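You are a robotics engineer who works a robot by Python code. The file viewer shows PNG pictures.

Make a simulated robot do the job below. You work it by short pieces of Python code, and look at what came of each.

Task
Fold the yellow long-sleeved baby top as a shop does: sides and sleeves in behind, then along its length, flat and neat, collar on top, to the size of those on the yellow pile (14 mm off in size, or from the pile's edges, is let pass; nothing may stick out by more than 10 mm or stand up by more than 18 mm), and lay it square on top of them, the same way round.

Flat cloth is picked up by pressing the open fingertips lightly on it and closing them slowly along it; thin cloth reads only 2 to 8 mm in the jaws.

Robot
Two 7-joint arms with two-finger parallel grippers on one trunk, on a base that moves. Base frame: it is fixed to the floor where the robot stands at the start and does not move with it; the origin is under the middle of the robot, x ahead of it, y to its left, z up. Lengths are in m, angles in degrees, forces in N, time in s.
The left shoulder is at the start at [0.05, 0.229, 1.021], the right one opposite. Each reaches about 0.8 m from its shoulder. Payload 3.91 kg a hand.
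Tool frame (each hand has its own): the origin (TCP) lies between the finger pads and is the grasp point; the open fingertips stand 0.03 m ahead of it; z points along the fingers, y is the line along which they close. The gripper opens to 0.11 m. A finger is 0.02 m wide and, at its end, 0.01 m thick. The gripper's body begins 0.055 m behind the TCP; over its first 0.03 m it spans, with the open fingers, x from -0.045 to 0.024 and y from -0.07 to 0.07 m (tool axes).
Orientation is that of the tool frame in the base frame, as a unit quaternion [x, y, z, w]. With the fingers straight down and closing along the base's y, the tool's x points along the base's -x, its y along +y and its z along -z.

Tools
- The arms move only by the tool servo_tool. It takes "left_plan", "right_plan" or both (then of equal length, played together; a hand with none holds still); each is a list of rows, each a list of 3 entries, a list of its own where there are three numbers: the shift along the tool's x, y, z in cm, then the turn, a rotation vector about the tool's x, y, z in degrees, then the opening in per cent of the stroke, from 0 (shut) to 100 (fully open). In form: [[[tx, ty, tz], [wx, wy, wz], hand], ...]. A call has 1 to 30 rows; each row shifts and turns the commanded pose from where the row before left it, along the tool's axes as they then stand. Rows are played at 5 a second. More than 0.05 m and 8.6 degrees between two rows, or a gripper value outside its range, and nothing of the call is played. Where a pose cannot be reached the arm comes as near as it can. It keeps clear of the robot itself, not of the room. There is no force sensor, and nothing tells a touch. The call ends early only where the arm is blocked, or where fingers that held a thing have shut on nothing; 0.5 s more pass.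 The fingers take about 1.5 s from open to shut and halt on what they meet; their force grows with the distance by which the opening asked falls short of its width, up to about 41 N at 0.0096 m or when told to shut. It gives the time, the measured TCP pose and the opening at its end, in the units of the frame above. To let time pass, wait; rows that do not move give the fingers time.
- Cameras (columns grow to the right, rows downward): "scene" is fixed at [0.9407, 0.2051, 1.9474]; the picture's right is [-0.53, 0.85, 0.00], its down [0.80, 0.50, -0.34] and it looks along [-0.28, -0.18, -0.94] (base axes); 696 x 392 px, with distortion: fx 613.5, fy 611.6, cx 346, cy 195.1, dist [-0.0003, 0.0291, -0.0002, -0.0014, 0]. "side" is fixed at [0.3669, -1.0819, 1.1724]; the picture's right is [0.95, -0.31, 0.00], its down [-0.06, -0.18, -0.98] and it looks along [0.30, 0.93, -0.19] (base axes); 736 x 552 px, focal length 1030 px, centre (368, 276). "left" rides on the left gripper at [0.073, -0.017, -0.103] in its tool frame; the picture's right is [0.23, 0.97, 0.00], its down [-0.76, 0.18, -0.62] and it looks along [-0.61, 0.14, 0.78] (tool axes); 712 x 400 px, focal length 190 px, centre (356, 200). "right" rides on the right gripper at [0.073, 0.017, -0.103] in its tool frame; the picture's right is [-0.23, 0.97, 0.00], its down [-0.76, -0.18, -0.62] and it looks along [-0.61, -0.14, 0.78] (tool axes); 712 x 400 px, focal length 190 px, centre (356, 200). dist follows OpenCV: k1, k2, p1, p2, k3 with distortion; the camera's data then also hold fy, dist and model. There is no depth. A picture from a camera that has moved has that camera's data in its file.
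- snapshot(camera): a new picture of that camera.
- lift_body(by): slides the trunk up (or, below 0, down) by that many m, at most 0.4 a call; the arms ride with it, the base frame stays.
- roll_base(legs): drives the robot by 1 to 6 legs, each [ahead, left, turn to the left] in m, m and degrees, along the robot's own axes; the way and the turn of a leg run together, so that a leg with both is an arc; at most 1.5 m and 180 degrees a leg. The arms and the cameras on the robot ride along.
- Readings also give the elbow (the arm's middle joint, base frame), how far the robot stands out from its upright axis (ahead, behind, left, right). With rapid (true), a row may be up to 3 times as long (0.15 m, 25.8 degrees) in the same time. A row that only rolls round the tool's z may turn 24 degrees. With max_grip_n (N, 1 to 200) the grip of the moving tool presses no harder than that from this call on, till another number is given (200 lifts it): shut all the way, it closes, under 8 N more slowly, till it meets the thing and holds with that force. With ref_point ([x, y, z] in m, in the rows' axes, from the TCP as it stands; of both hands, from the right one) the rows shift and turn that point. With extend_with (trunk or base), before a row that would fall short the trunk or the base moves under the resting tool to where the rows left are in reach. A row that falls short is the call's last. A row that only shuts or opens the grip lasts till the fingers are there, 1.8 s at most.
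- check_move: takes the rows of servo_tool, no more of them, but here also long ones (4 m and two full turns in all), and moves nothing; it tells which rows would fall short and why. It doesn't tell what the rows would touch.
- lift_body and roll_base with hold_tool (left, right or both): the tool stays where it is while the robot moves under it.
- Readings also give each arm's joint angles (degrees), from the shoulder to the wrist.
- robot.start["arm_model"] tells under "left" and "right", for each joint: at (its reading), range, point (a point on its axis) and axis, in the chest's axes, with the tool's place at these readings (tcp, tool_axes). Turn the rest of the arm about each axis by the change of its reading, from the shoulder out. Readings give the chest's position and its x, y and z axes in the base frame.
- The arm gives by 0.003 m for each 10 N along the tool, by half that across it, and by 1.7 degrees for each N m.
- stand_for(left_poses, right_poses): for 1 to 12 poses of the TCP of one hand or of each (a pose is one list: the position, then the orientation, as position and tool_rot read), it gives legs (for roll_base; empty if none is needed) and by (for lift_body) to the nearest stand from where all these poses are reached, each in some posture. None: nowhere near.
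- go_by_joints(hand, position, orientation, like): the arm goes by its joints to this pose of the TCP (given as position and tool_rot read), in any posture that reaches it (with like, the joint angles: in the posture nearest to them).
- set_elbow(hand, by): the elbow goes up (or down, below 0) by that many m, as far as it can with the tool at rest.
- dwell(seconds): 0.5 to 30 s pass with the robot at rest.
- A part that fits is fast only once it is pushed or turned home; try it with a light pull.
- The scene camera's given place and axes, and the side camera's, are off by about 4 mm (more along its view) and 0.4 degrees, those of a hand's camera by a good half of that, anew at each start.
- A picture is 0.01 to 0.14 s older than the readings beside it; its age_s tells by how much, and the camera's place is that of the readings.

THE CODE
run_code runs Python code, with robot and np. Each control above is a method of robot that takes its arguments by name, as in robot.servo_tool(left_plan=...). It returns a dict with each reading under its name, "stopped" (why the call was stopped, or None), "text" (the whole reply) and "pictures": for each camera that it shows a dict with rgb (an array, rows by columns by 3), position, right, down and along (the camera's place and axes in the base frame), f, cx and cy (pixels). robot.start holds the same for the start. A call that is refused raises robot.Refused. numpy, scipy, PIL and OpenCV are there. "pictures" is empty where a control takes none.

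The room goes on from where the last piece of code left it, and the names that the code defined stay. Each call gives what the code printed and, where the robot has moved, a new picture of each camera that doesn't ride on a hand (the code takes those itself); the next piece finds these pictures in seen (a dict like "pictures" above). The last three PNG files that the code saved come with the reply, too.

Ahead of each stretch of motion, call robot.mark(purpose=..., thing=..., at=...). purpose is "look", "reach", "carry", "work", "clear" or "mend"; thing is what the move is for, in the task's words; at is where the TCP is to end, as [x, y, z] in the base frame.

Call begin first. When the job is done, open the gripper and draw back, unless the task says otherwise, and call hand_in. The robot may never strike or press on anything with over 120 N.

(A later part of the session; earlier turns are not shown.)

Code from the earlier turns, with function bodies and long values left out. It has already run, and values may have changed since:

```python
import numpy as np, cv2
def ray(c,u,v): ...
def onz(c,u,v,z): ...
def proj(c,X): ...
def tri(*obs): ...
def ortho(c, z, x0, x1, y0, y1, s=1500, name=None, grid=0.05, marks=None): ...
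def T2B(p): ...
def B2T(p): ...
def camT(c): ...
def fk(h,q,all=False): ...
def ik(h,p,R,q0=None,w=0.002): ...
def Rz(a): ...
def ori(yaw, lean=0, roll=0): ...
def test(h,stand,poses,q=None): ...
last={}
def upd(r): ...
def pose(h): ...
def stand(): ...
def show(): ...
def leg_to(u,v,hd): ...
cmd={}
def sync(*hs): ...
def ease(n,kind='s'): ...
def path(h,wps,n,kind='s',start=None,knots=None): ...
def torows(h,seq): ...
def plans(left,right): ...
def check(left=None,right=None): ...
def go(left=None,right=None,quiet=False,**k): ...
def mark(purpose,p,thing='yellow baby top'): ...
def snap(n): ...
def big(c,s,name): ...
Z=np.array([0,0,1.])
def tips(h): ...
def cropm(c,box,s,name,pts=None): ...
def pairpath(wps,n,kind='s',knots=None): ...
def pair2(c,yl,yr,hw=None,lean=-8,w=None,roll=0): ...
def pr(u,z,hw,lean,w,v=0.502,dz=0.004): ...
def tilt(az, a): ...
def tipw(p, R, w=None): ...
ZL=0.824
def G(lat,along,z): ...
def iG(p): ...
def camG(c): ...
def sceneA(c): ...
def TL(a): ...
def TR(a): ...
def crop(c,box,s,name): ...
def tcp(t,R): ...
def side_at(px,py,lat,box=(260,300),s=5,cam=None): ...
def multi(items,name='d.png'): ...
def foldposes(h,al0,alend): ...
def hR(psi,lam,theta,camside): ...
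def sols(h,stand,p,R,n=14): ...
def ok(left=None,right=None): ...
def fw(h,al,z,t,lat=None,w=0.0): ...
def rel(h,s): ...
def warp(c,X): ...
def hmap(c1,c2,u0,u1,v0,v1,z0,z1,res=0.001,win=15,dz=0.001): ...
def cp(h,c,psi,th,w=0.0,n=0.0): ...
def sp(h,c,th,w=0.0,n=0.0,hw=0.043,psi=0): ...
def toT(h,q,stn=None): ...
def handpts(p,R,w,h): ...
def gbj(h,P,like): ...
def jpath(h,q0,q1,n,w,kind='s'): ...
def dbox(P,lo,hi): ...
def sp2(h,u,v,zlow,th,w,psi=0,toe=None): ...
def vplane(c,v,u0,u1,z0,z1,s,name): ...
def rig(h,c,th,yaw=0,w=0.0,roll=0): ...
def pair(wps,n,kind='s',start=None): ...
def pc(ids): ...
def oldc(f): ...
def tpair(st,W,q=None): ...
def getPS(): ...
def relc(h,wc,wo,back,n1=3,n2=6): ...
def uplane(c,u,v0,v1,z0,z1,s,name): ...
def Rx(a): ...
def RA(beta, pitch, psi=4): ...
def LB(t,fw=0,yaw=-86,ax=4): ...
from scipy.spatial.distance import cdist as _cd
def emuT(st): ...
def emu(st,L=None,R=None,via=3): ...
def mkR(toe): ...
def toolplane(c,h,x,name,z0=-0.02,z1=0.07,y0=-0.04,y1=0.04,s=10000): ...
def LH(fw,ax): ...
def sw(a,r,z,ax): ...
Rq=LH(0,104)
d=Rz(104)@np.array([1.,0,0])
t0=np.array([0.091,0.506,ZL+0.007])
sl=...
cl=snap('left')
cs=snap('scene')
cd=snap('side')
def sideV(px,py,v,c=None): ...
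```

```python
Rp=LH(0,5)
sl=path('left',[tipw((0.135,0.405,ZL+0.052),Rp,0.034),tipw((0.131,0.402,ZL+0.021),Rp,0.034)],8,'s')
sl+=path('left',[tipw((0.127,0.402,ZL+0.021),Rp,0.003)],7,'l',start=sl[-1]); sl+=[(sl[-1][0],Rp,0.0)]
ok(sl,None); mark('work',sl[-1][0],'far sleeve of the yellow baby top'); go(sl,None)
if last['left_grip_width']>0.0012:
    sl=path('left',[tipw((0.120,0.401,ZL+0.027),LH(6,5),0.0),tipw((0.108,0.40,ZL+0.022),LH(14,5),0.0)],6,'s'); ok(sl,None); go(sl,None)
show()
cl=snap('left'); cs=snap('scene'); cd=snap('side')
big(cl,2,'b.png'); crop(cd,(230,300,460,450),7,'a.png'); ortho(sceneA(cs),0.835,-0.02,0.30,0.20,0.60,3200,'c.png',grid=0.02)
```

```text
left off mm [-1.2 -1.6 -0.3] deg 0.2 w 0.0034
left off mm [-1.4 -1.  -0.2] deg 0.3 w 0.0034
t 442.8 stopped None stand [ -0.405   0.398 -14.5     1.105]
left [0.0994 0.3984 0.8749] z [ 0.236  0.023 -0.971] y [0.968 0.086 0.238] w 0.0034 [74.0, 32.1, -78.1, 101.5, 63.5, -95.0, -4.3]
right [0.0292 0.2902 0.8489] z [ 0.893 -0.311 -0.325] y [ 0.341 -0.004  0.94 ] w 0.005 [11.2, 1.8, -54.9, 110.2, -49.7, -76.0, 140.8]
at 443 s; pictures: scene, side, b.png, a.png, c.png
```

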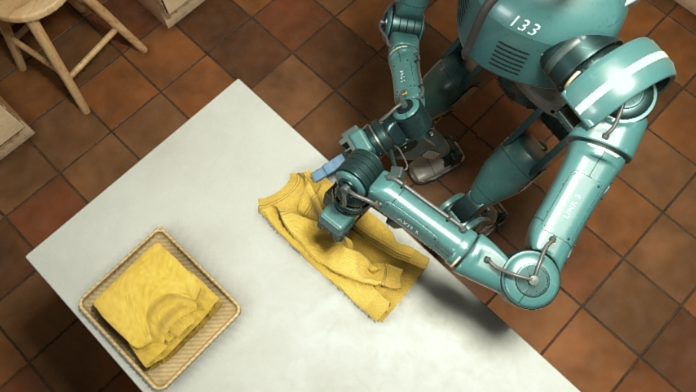

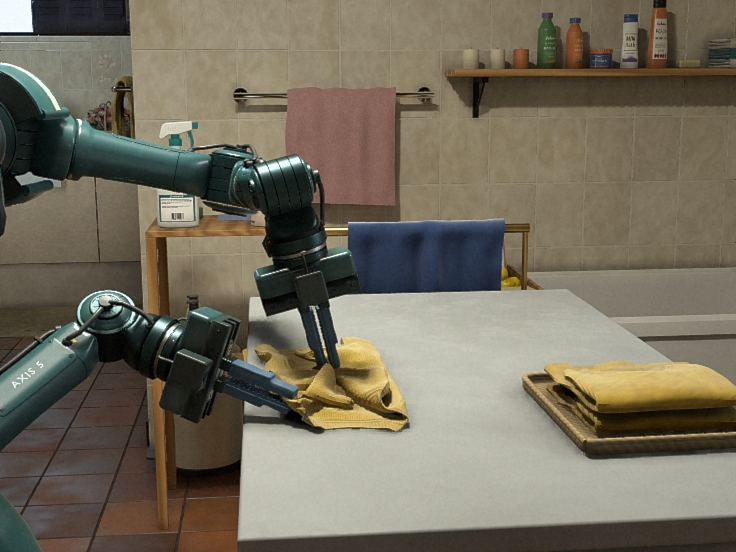

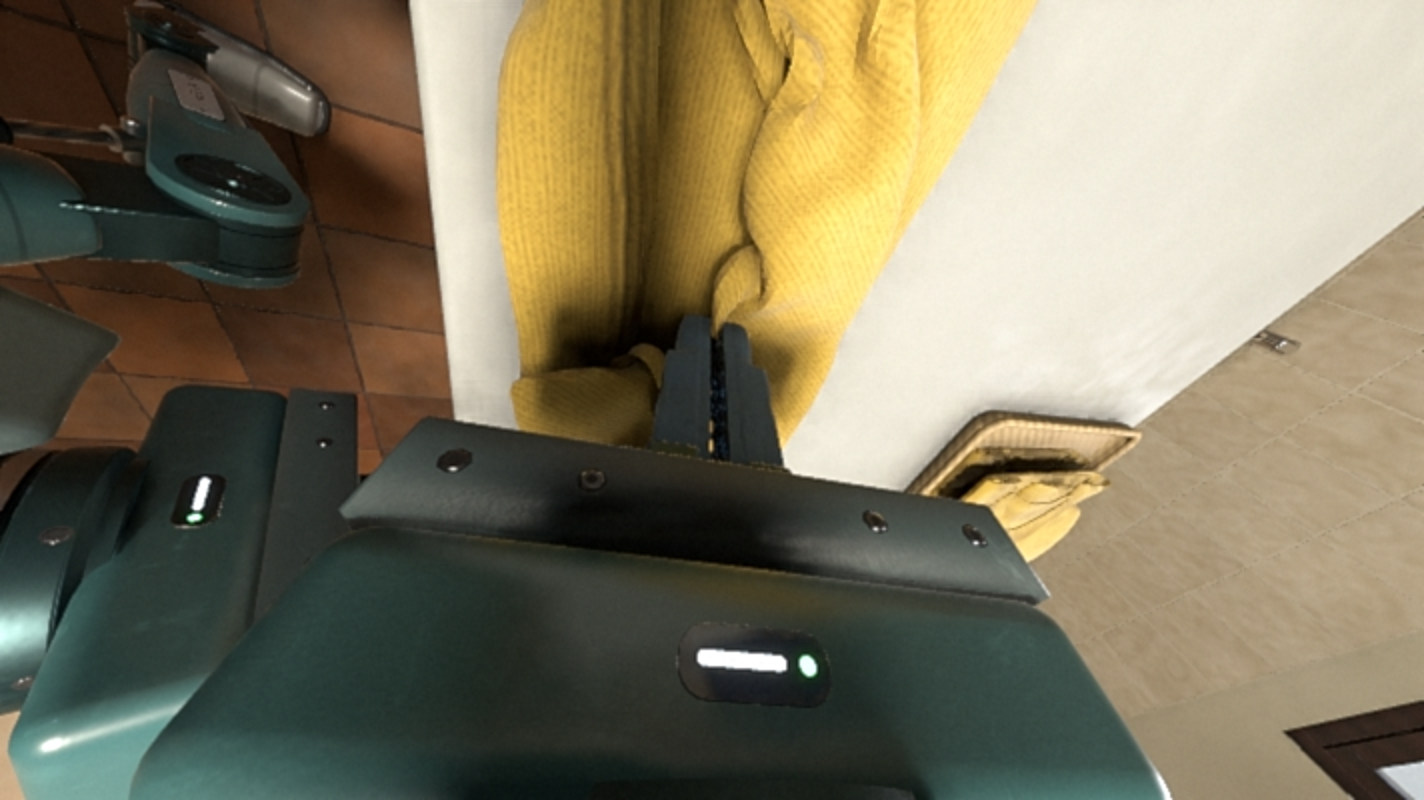

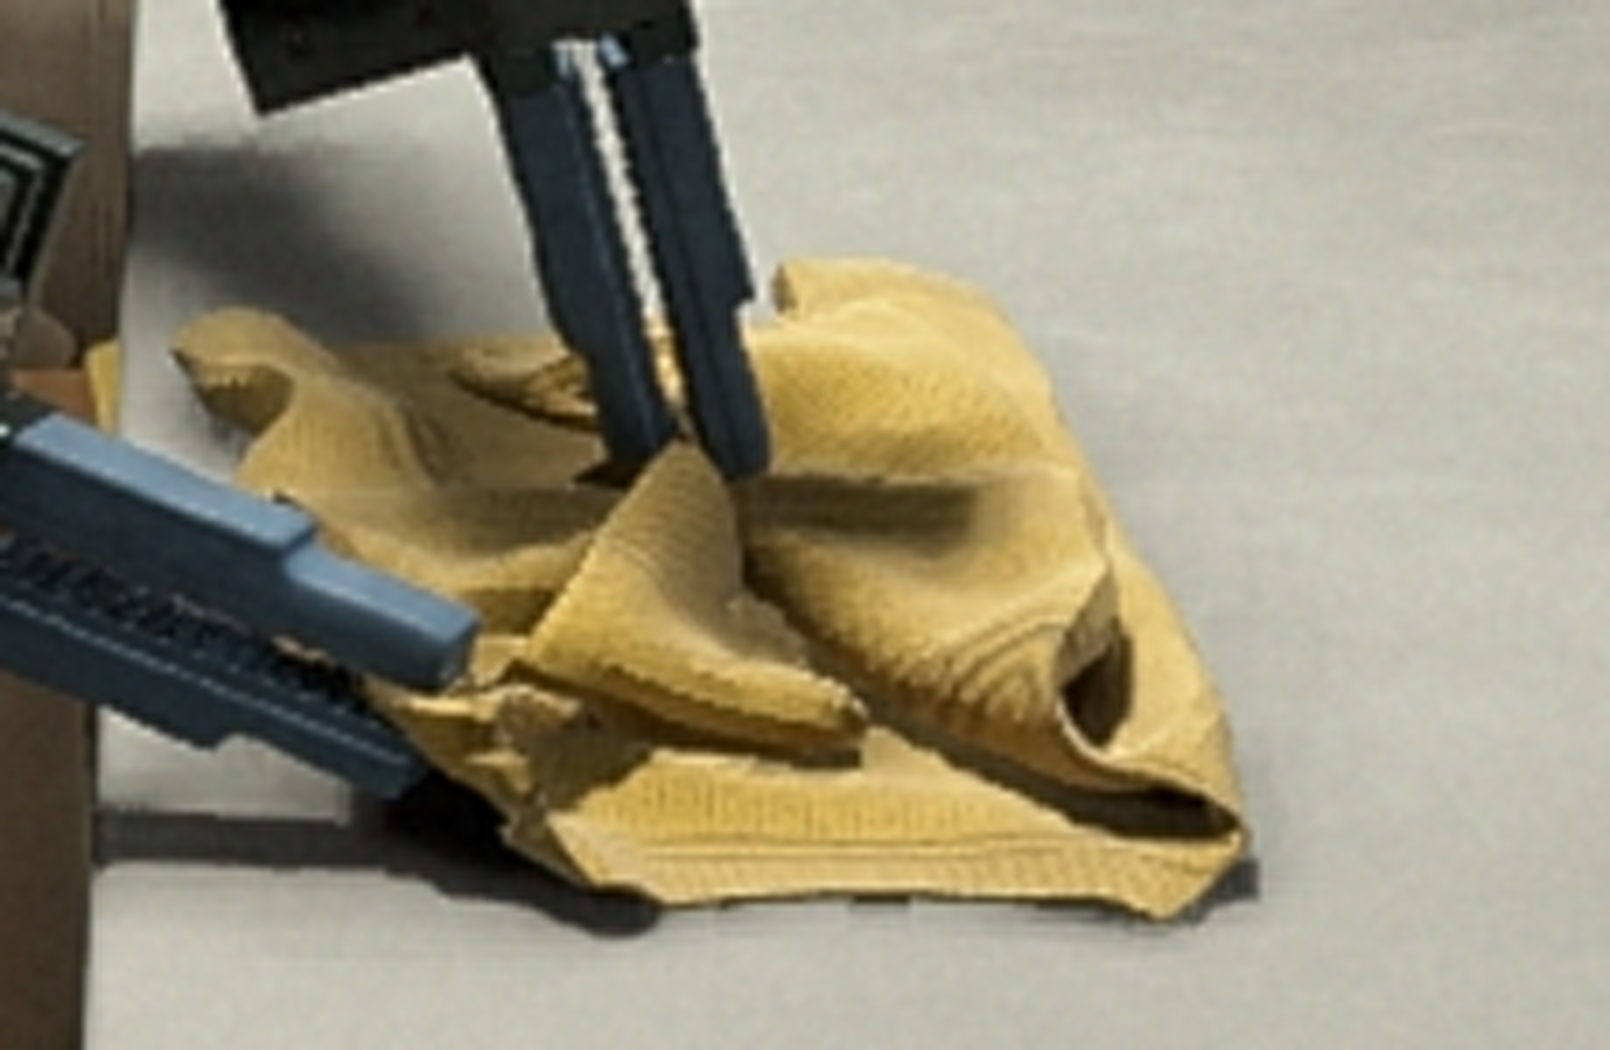

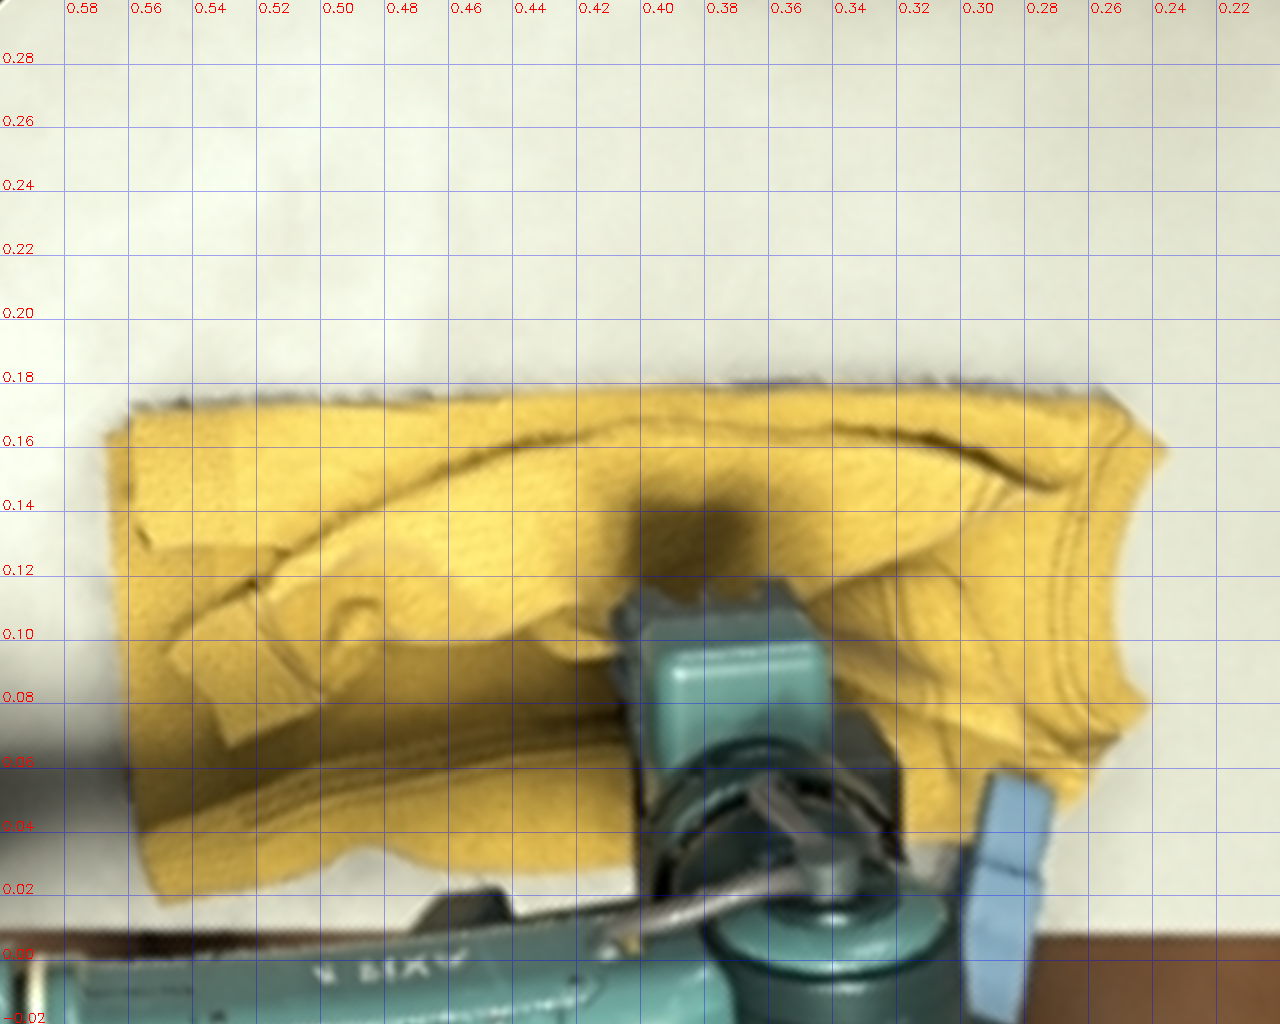

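```python
R1=LH(12,5)
sl=path('left',[tipw((0.108,0.40,ZL+0.009),R1,0.0)],3,'s')
sl+=path('left',[tipw((0.101,0.40,ZL+0.010),R1,0.017)],3,'l',start=sl[-1])
sl+=path('left',[tipw((0.101,0.402,ZL+0.04),LH(10,8),0.02),tipw((0.125,0.47,ZL+0.065),LH(4,50),0.05),tipw((0.148,0.505,ZL+0.05),LH(0,93),0.06)],17,'s',start=sl[-1])
ok(sl,None); go(sl,None); show()
cl=snap('left'); cs=snap('scene'); cd=snap('side')
big(cl,2,'b.png'); crop(cd,(230,300,460,450),7,'a.png'); ortho(sceneA(cs),0.835,-0.02,0.30,0.20,0.60,3200,'c.png',grid=0.02)
```

```text
left off mm [-1.2 -0.5  0.2] deg 0.2 w 0.0595
t 447.9 stopped None stand [ -0.405   0.398 -14.5     1.105]
left [0.1468 0.5045 0.9042] z [-0.004 -0.001 -1.   ] y [-0.053  0.999 -0.   ] w 0.0595 [71.2, 42.4, -64.5, 90.0, 76.1, -102.3, 60.5]
right [0.0292 0.2902 0.8489] z [ 0.893 -0.311 -0.325] y [ 0.341 -0.004  0.94 ] w 0.005 [11.2, 1.9, -54.9, 110.2, -49.7, -75.9, 140.9]
at 448 s; pictures: scene, side, b.png, a.png, c.png
```

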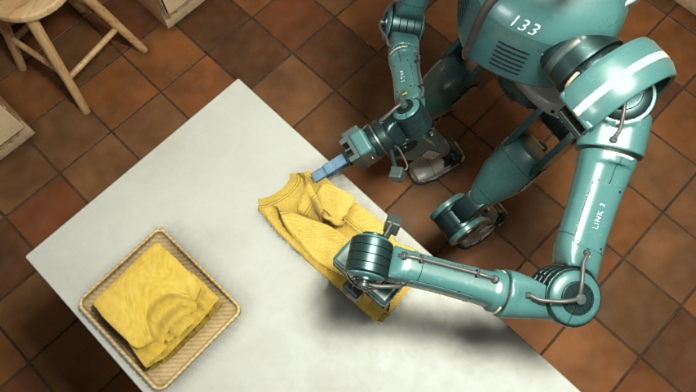

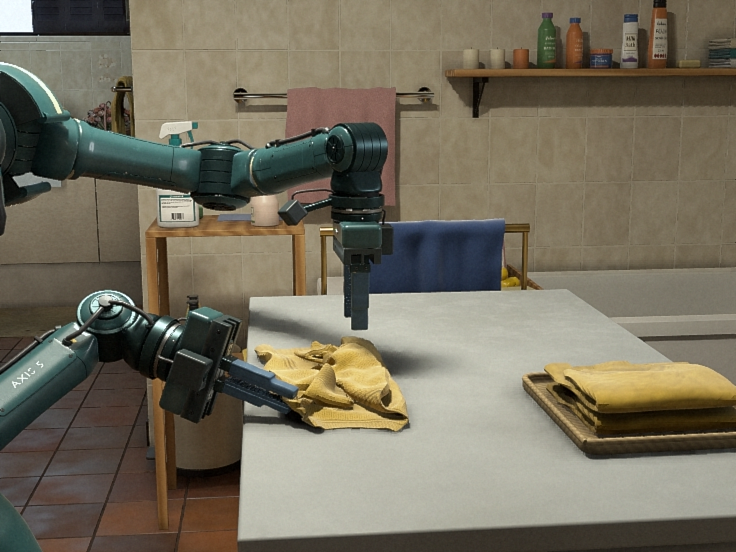

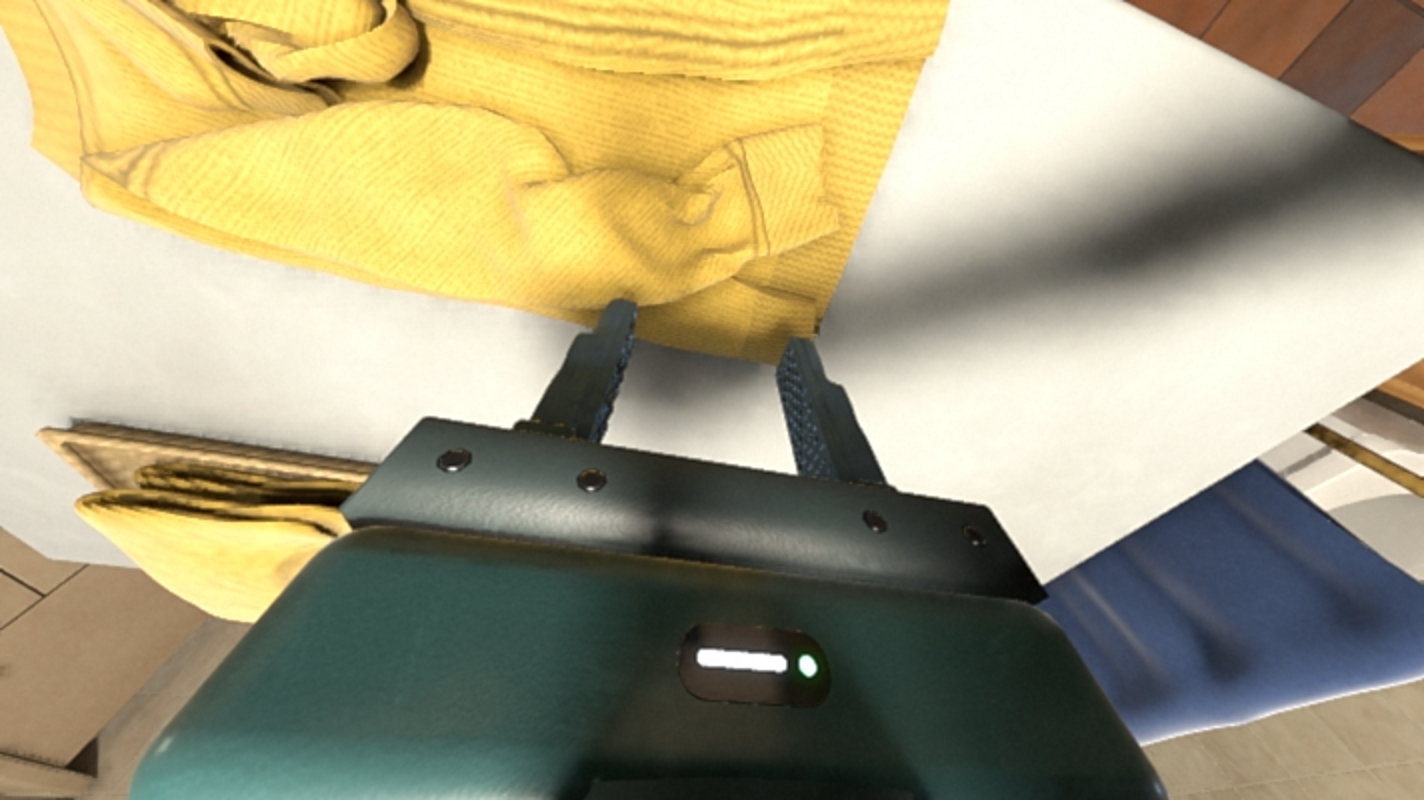

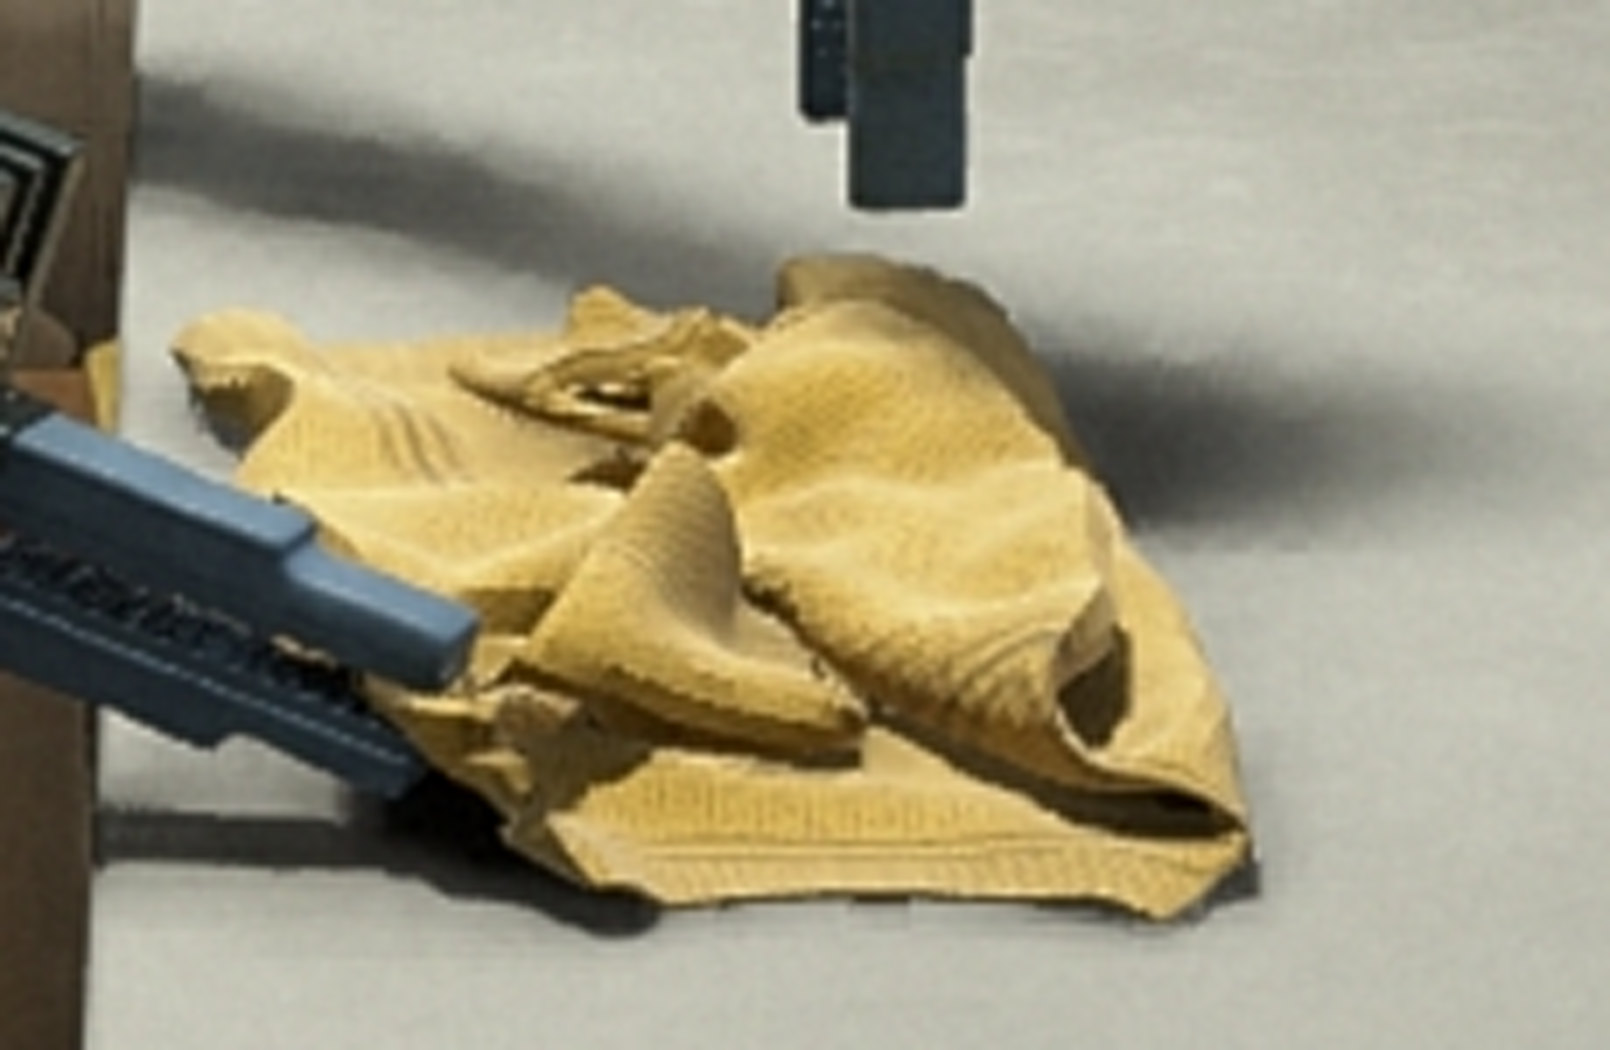

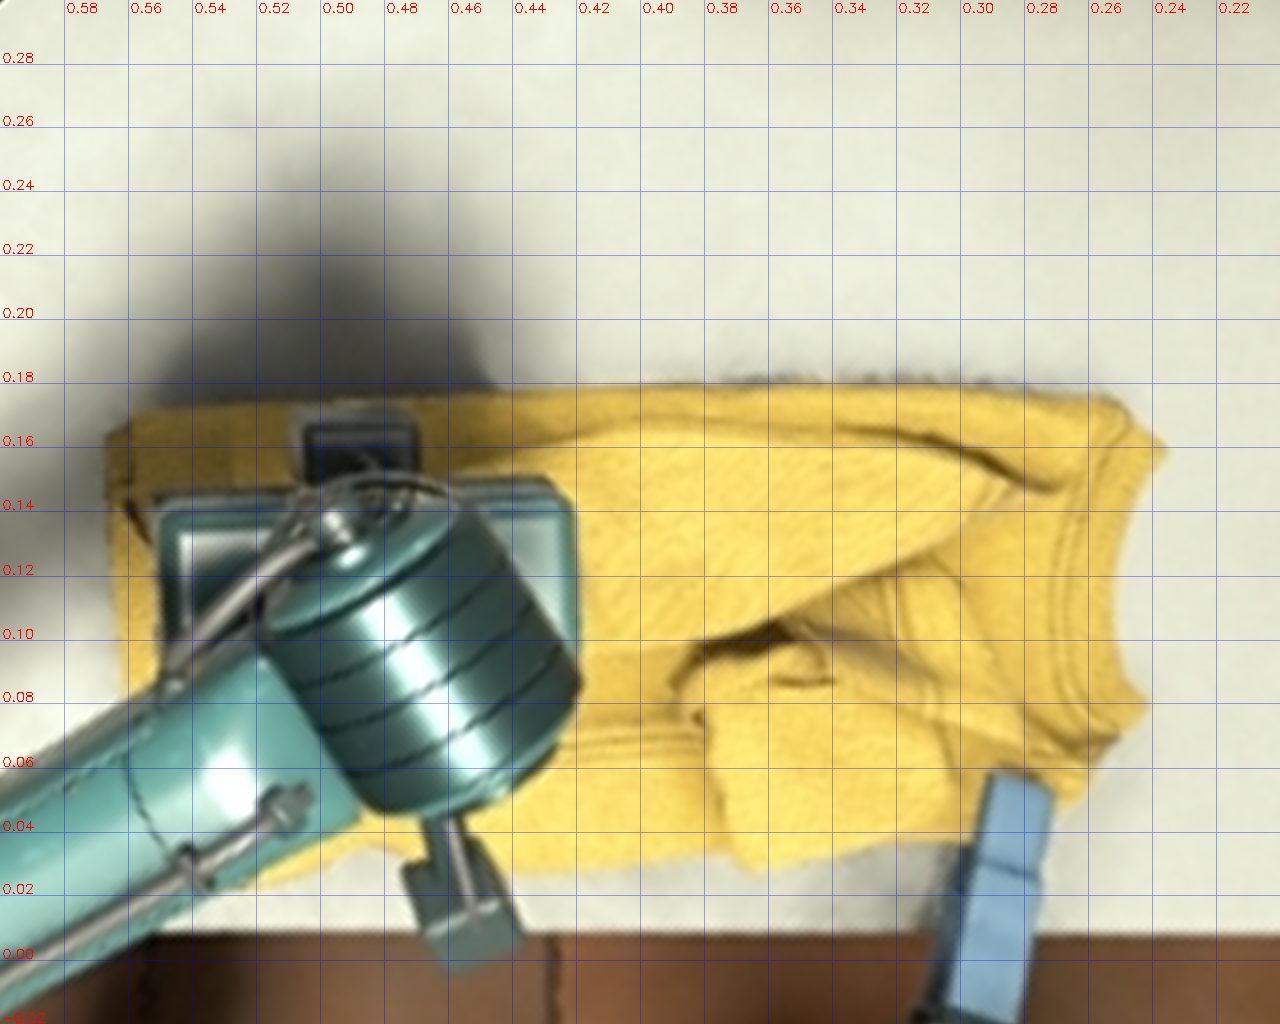

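```python
Rs=tilt(-87,1.5)@LH(0,93)
sl=path('left',[tipw((0.150,0.50,ZL+0.0078),Rs,0.06)],5,'s')
sl+=path('left',[tipw((0.166,0.501,ZL+0.0074),Rs,0.06)],6,'s',start=sl[-1])
print(np.round(sl[-1][1][:,1],3))
ok(sl,None); mark('work',sl[-1][0],'far side of the yellow baby top'); go(sl,None)
cl=snap('left'); cs=snap('scene'); cd=snap('side')
big(cl,2,'b.png'); crop(cd,(230,300,460,450),7,'a.png'); ortho(sceneA(cs),0.835,-0.02,0.30,0.20,0.60,3200,'c.png',grid=0.02)
```

```text
[-0.052  0.998 -0.026]
left off mm [-1.4 -1.   0.5] deg 0.3 w 0.0595
at 451 s; pictures: scene, side, b.png, a.png, c.png
```

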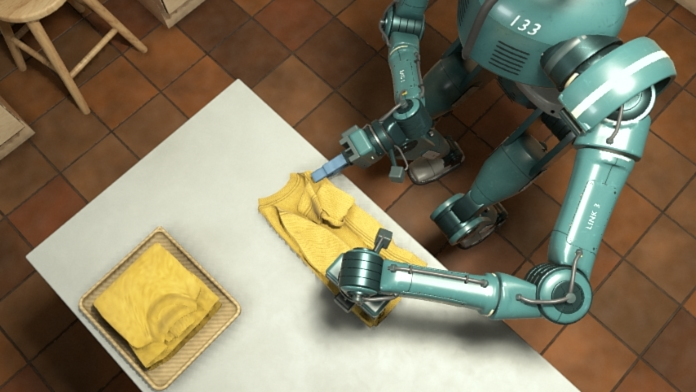

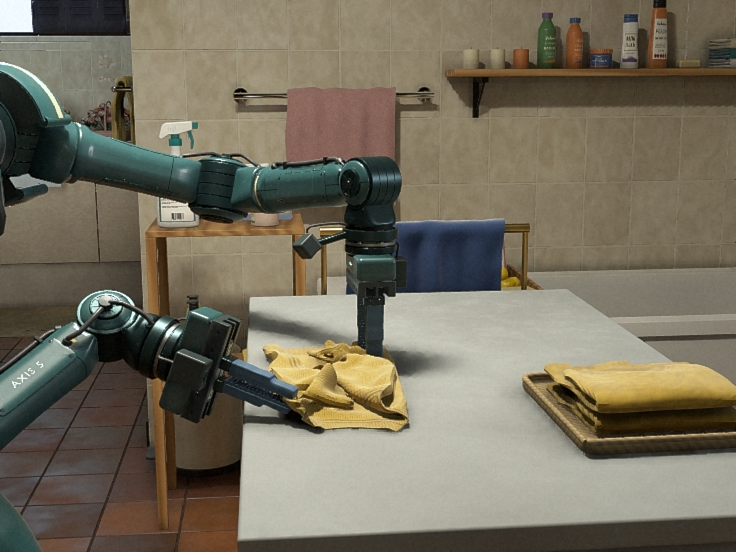

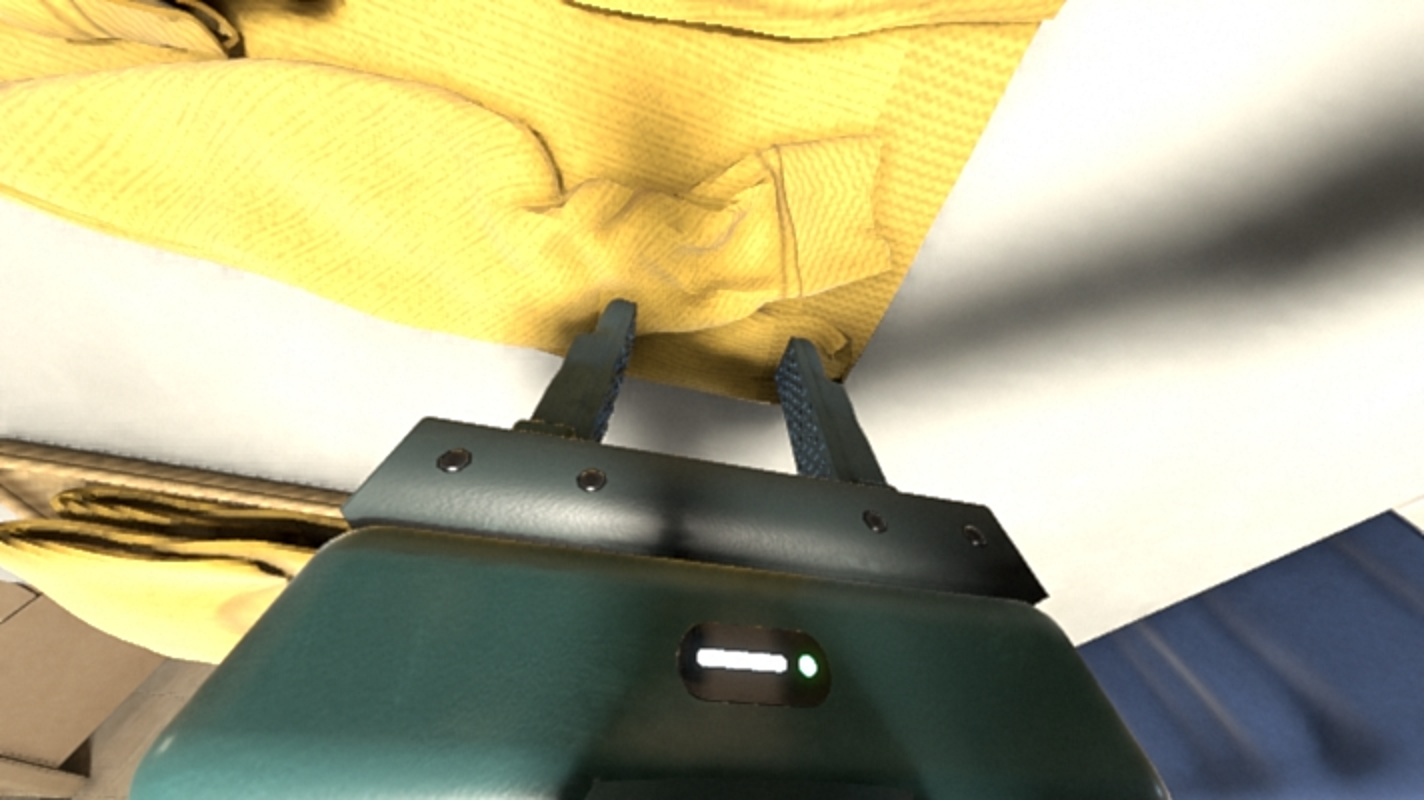

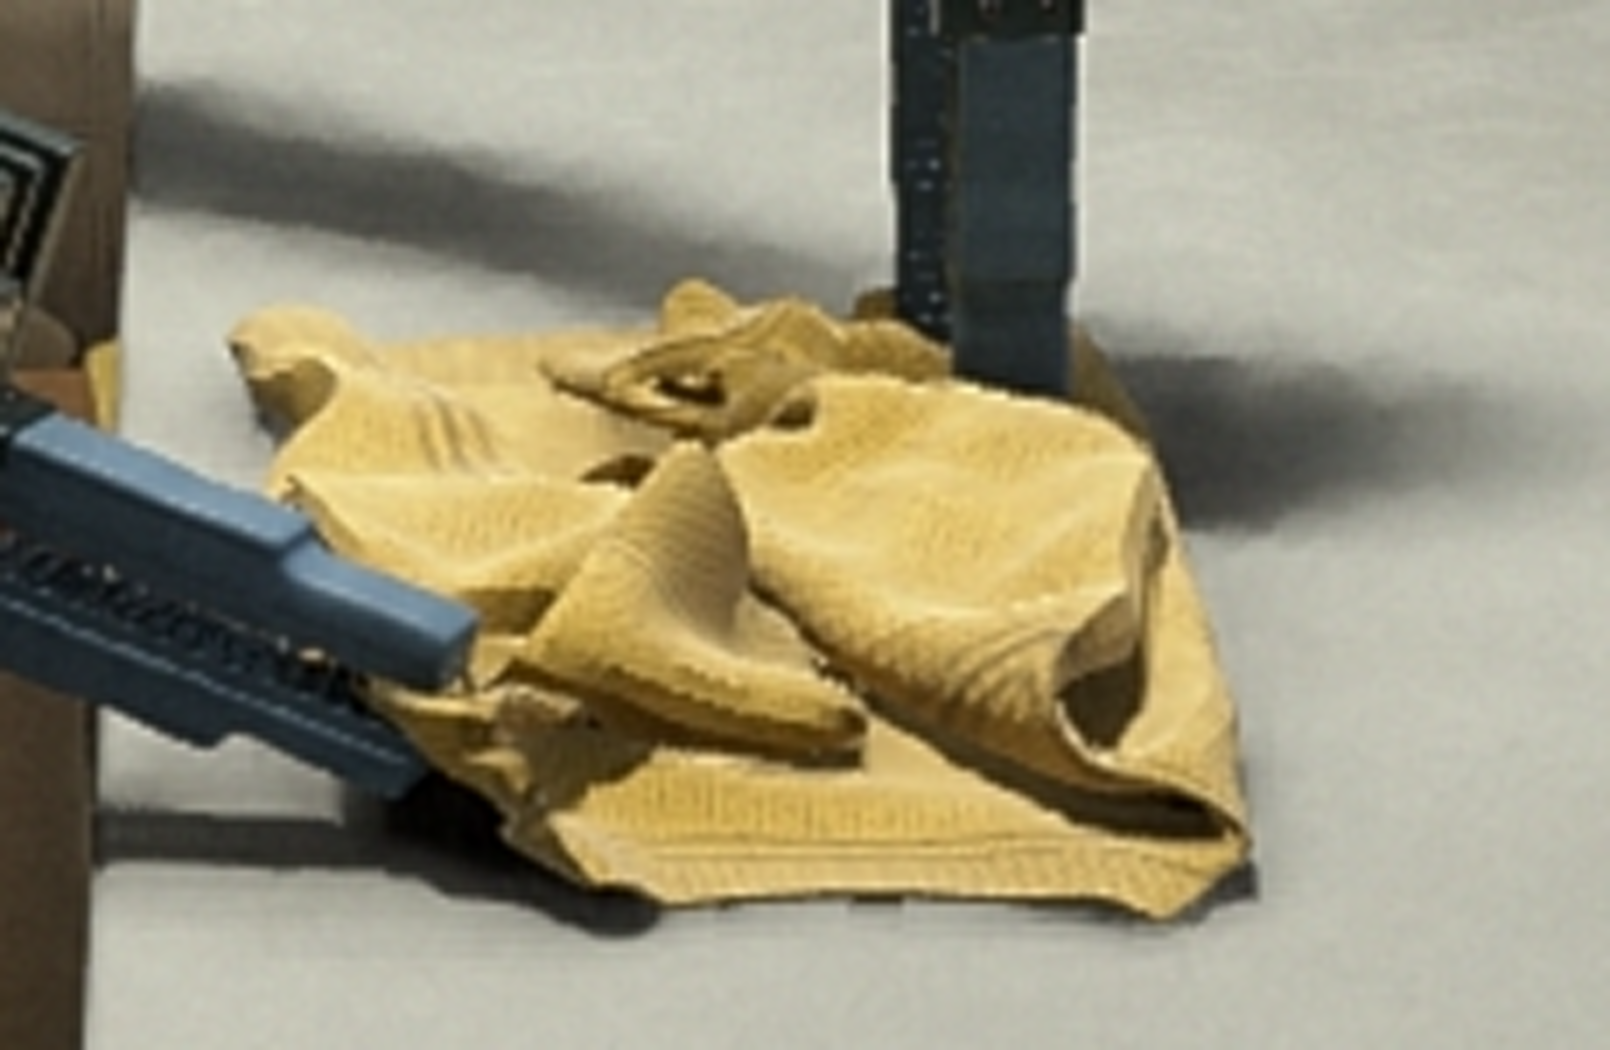

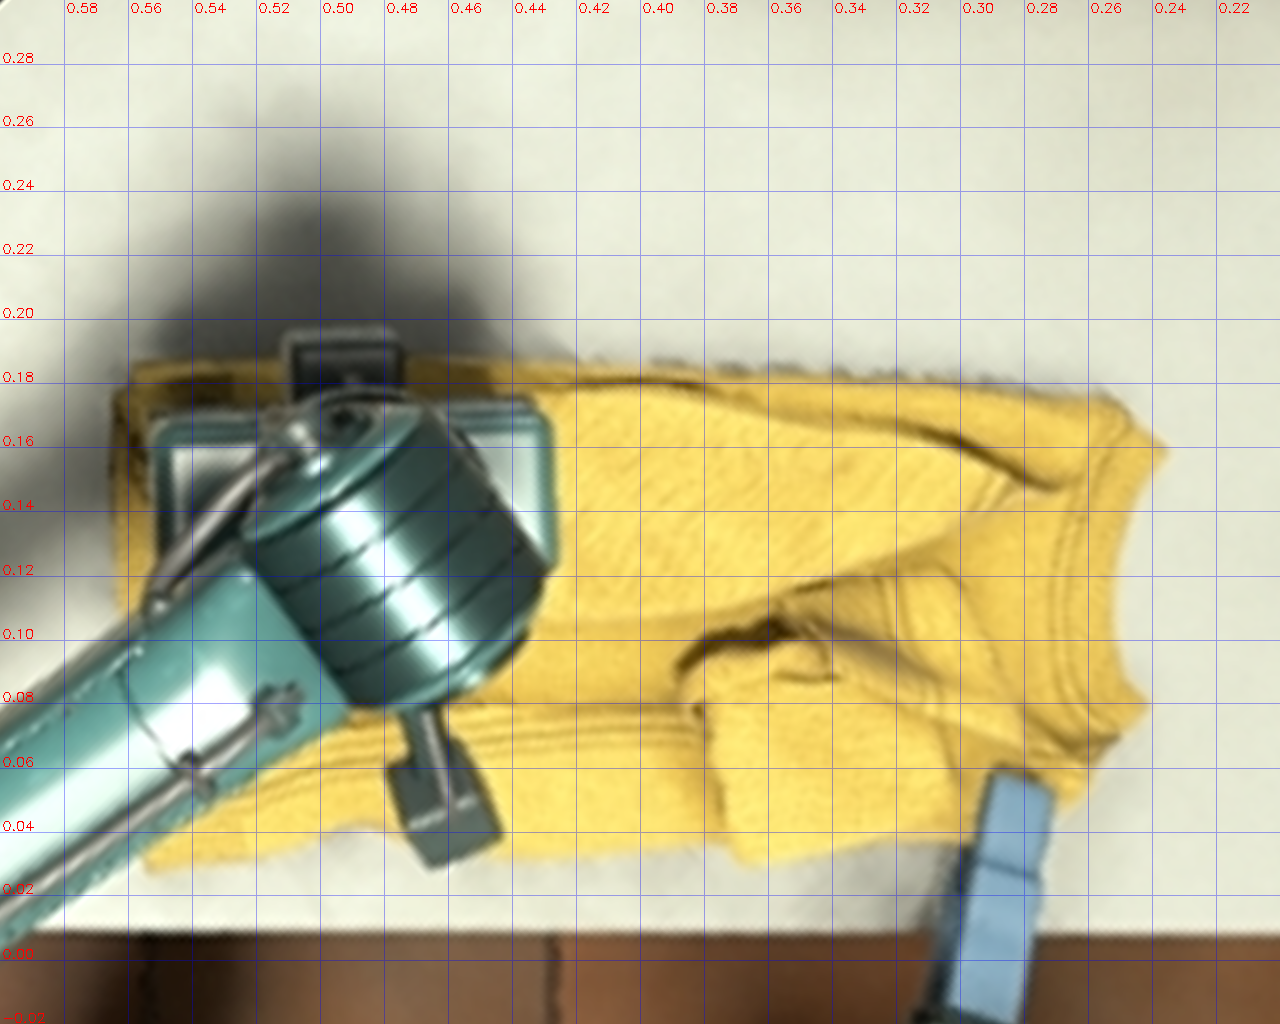

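```python
Rs0=LH(0,92)
sl=path('left',[tipw((0.169,0.501,ZL+0.002),Rs,0.06)],3,'s')
sl+=path('left',[tipw((0.169,0.497,ZL+0.04),Rs0,0.06),tipw((0.160,0.40,ZL+0.058),Rs0,0.057),tipw((0.156,0.316,ZL+0.045),LH(0,90),0.054),tipw((0.156,0.311,ZL+0.009),LH(0,90),0.054)],17,'s',start=sl[-1])
sl+=path('left',[tipw((0.173,0.311,ZL+0.0085),LH(0,90),0.054)],6,'s',start=sl[-1])
print(min(_cd(handpts(*a,'left'),handpts(cmd['right'][0],cmd['right'][1],0.005,'right')).min() for a in sl))
ok(sl,None); go(sl,None); show()
cl=snap('left'); cs=snap('scene'); cd=snap('side')
big(cl,2,'b.png'); crop(cd,(230,300,460,450),7,'a.png'); ortho(sceneA(cs),0.835,-0.02,0.30,0.20,0.60,3200,'c.png',grid=0.02)
```

```text
0.05465707014613801
left off mm [-0.9 -0.7 -0.4] deg 0.2 w 0.0535
t 456.6 stopped None stand [ -0.405   0.398 -14.5     1.105]
left [0.1721 0.3103 0.8621] z [-0.002  0.002 -1.   ] y [-0.001  1.     0.002] w 0.0535 [75.7, 7.2, -71.4, 54.0, 68.6, -94.8, 58.1]
right [0.0292 0.2902 0.8489] z [ 0.893 -0.311 -0.325] y [ 0.341 -0.004  0.94 ] w 0.005 [11.2, 1.8, -54.9, 110.2, -49.7, -75.9, 140.9]
at 457 s; pictures: scene, side, b.png, a.png, c.png
```

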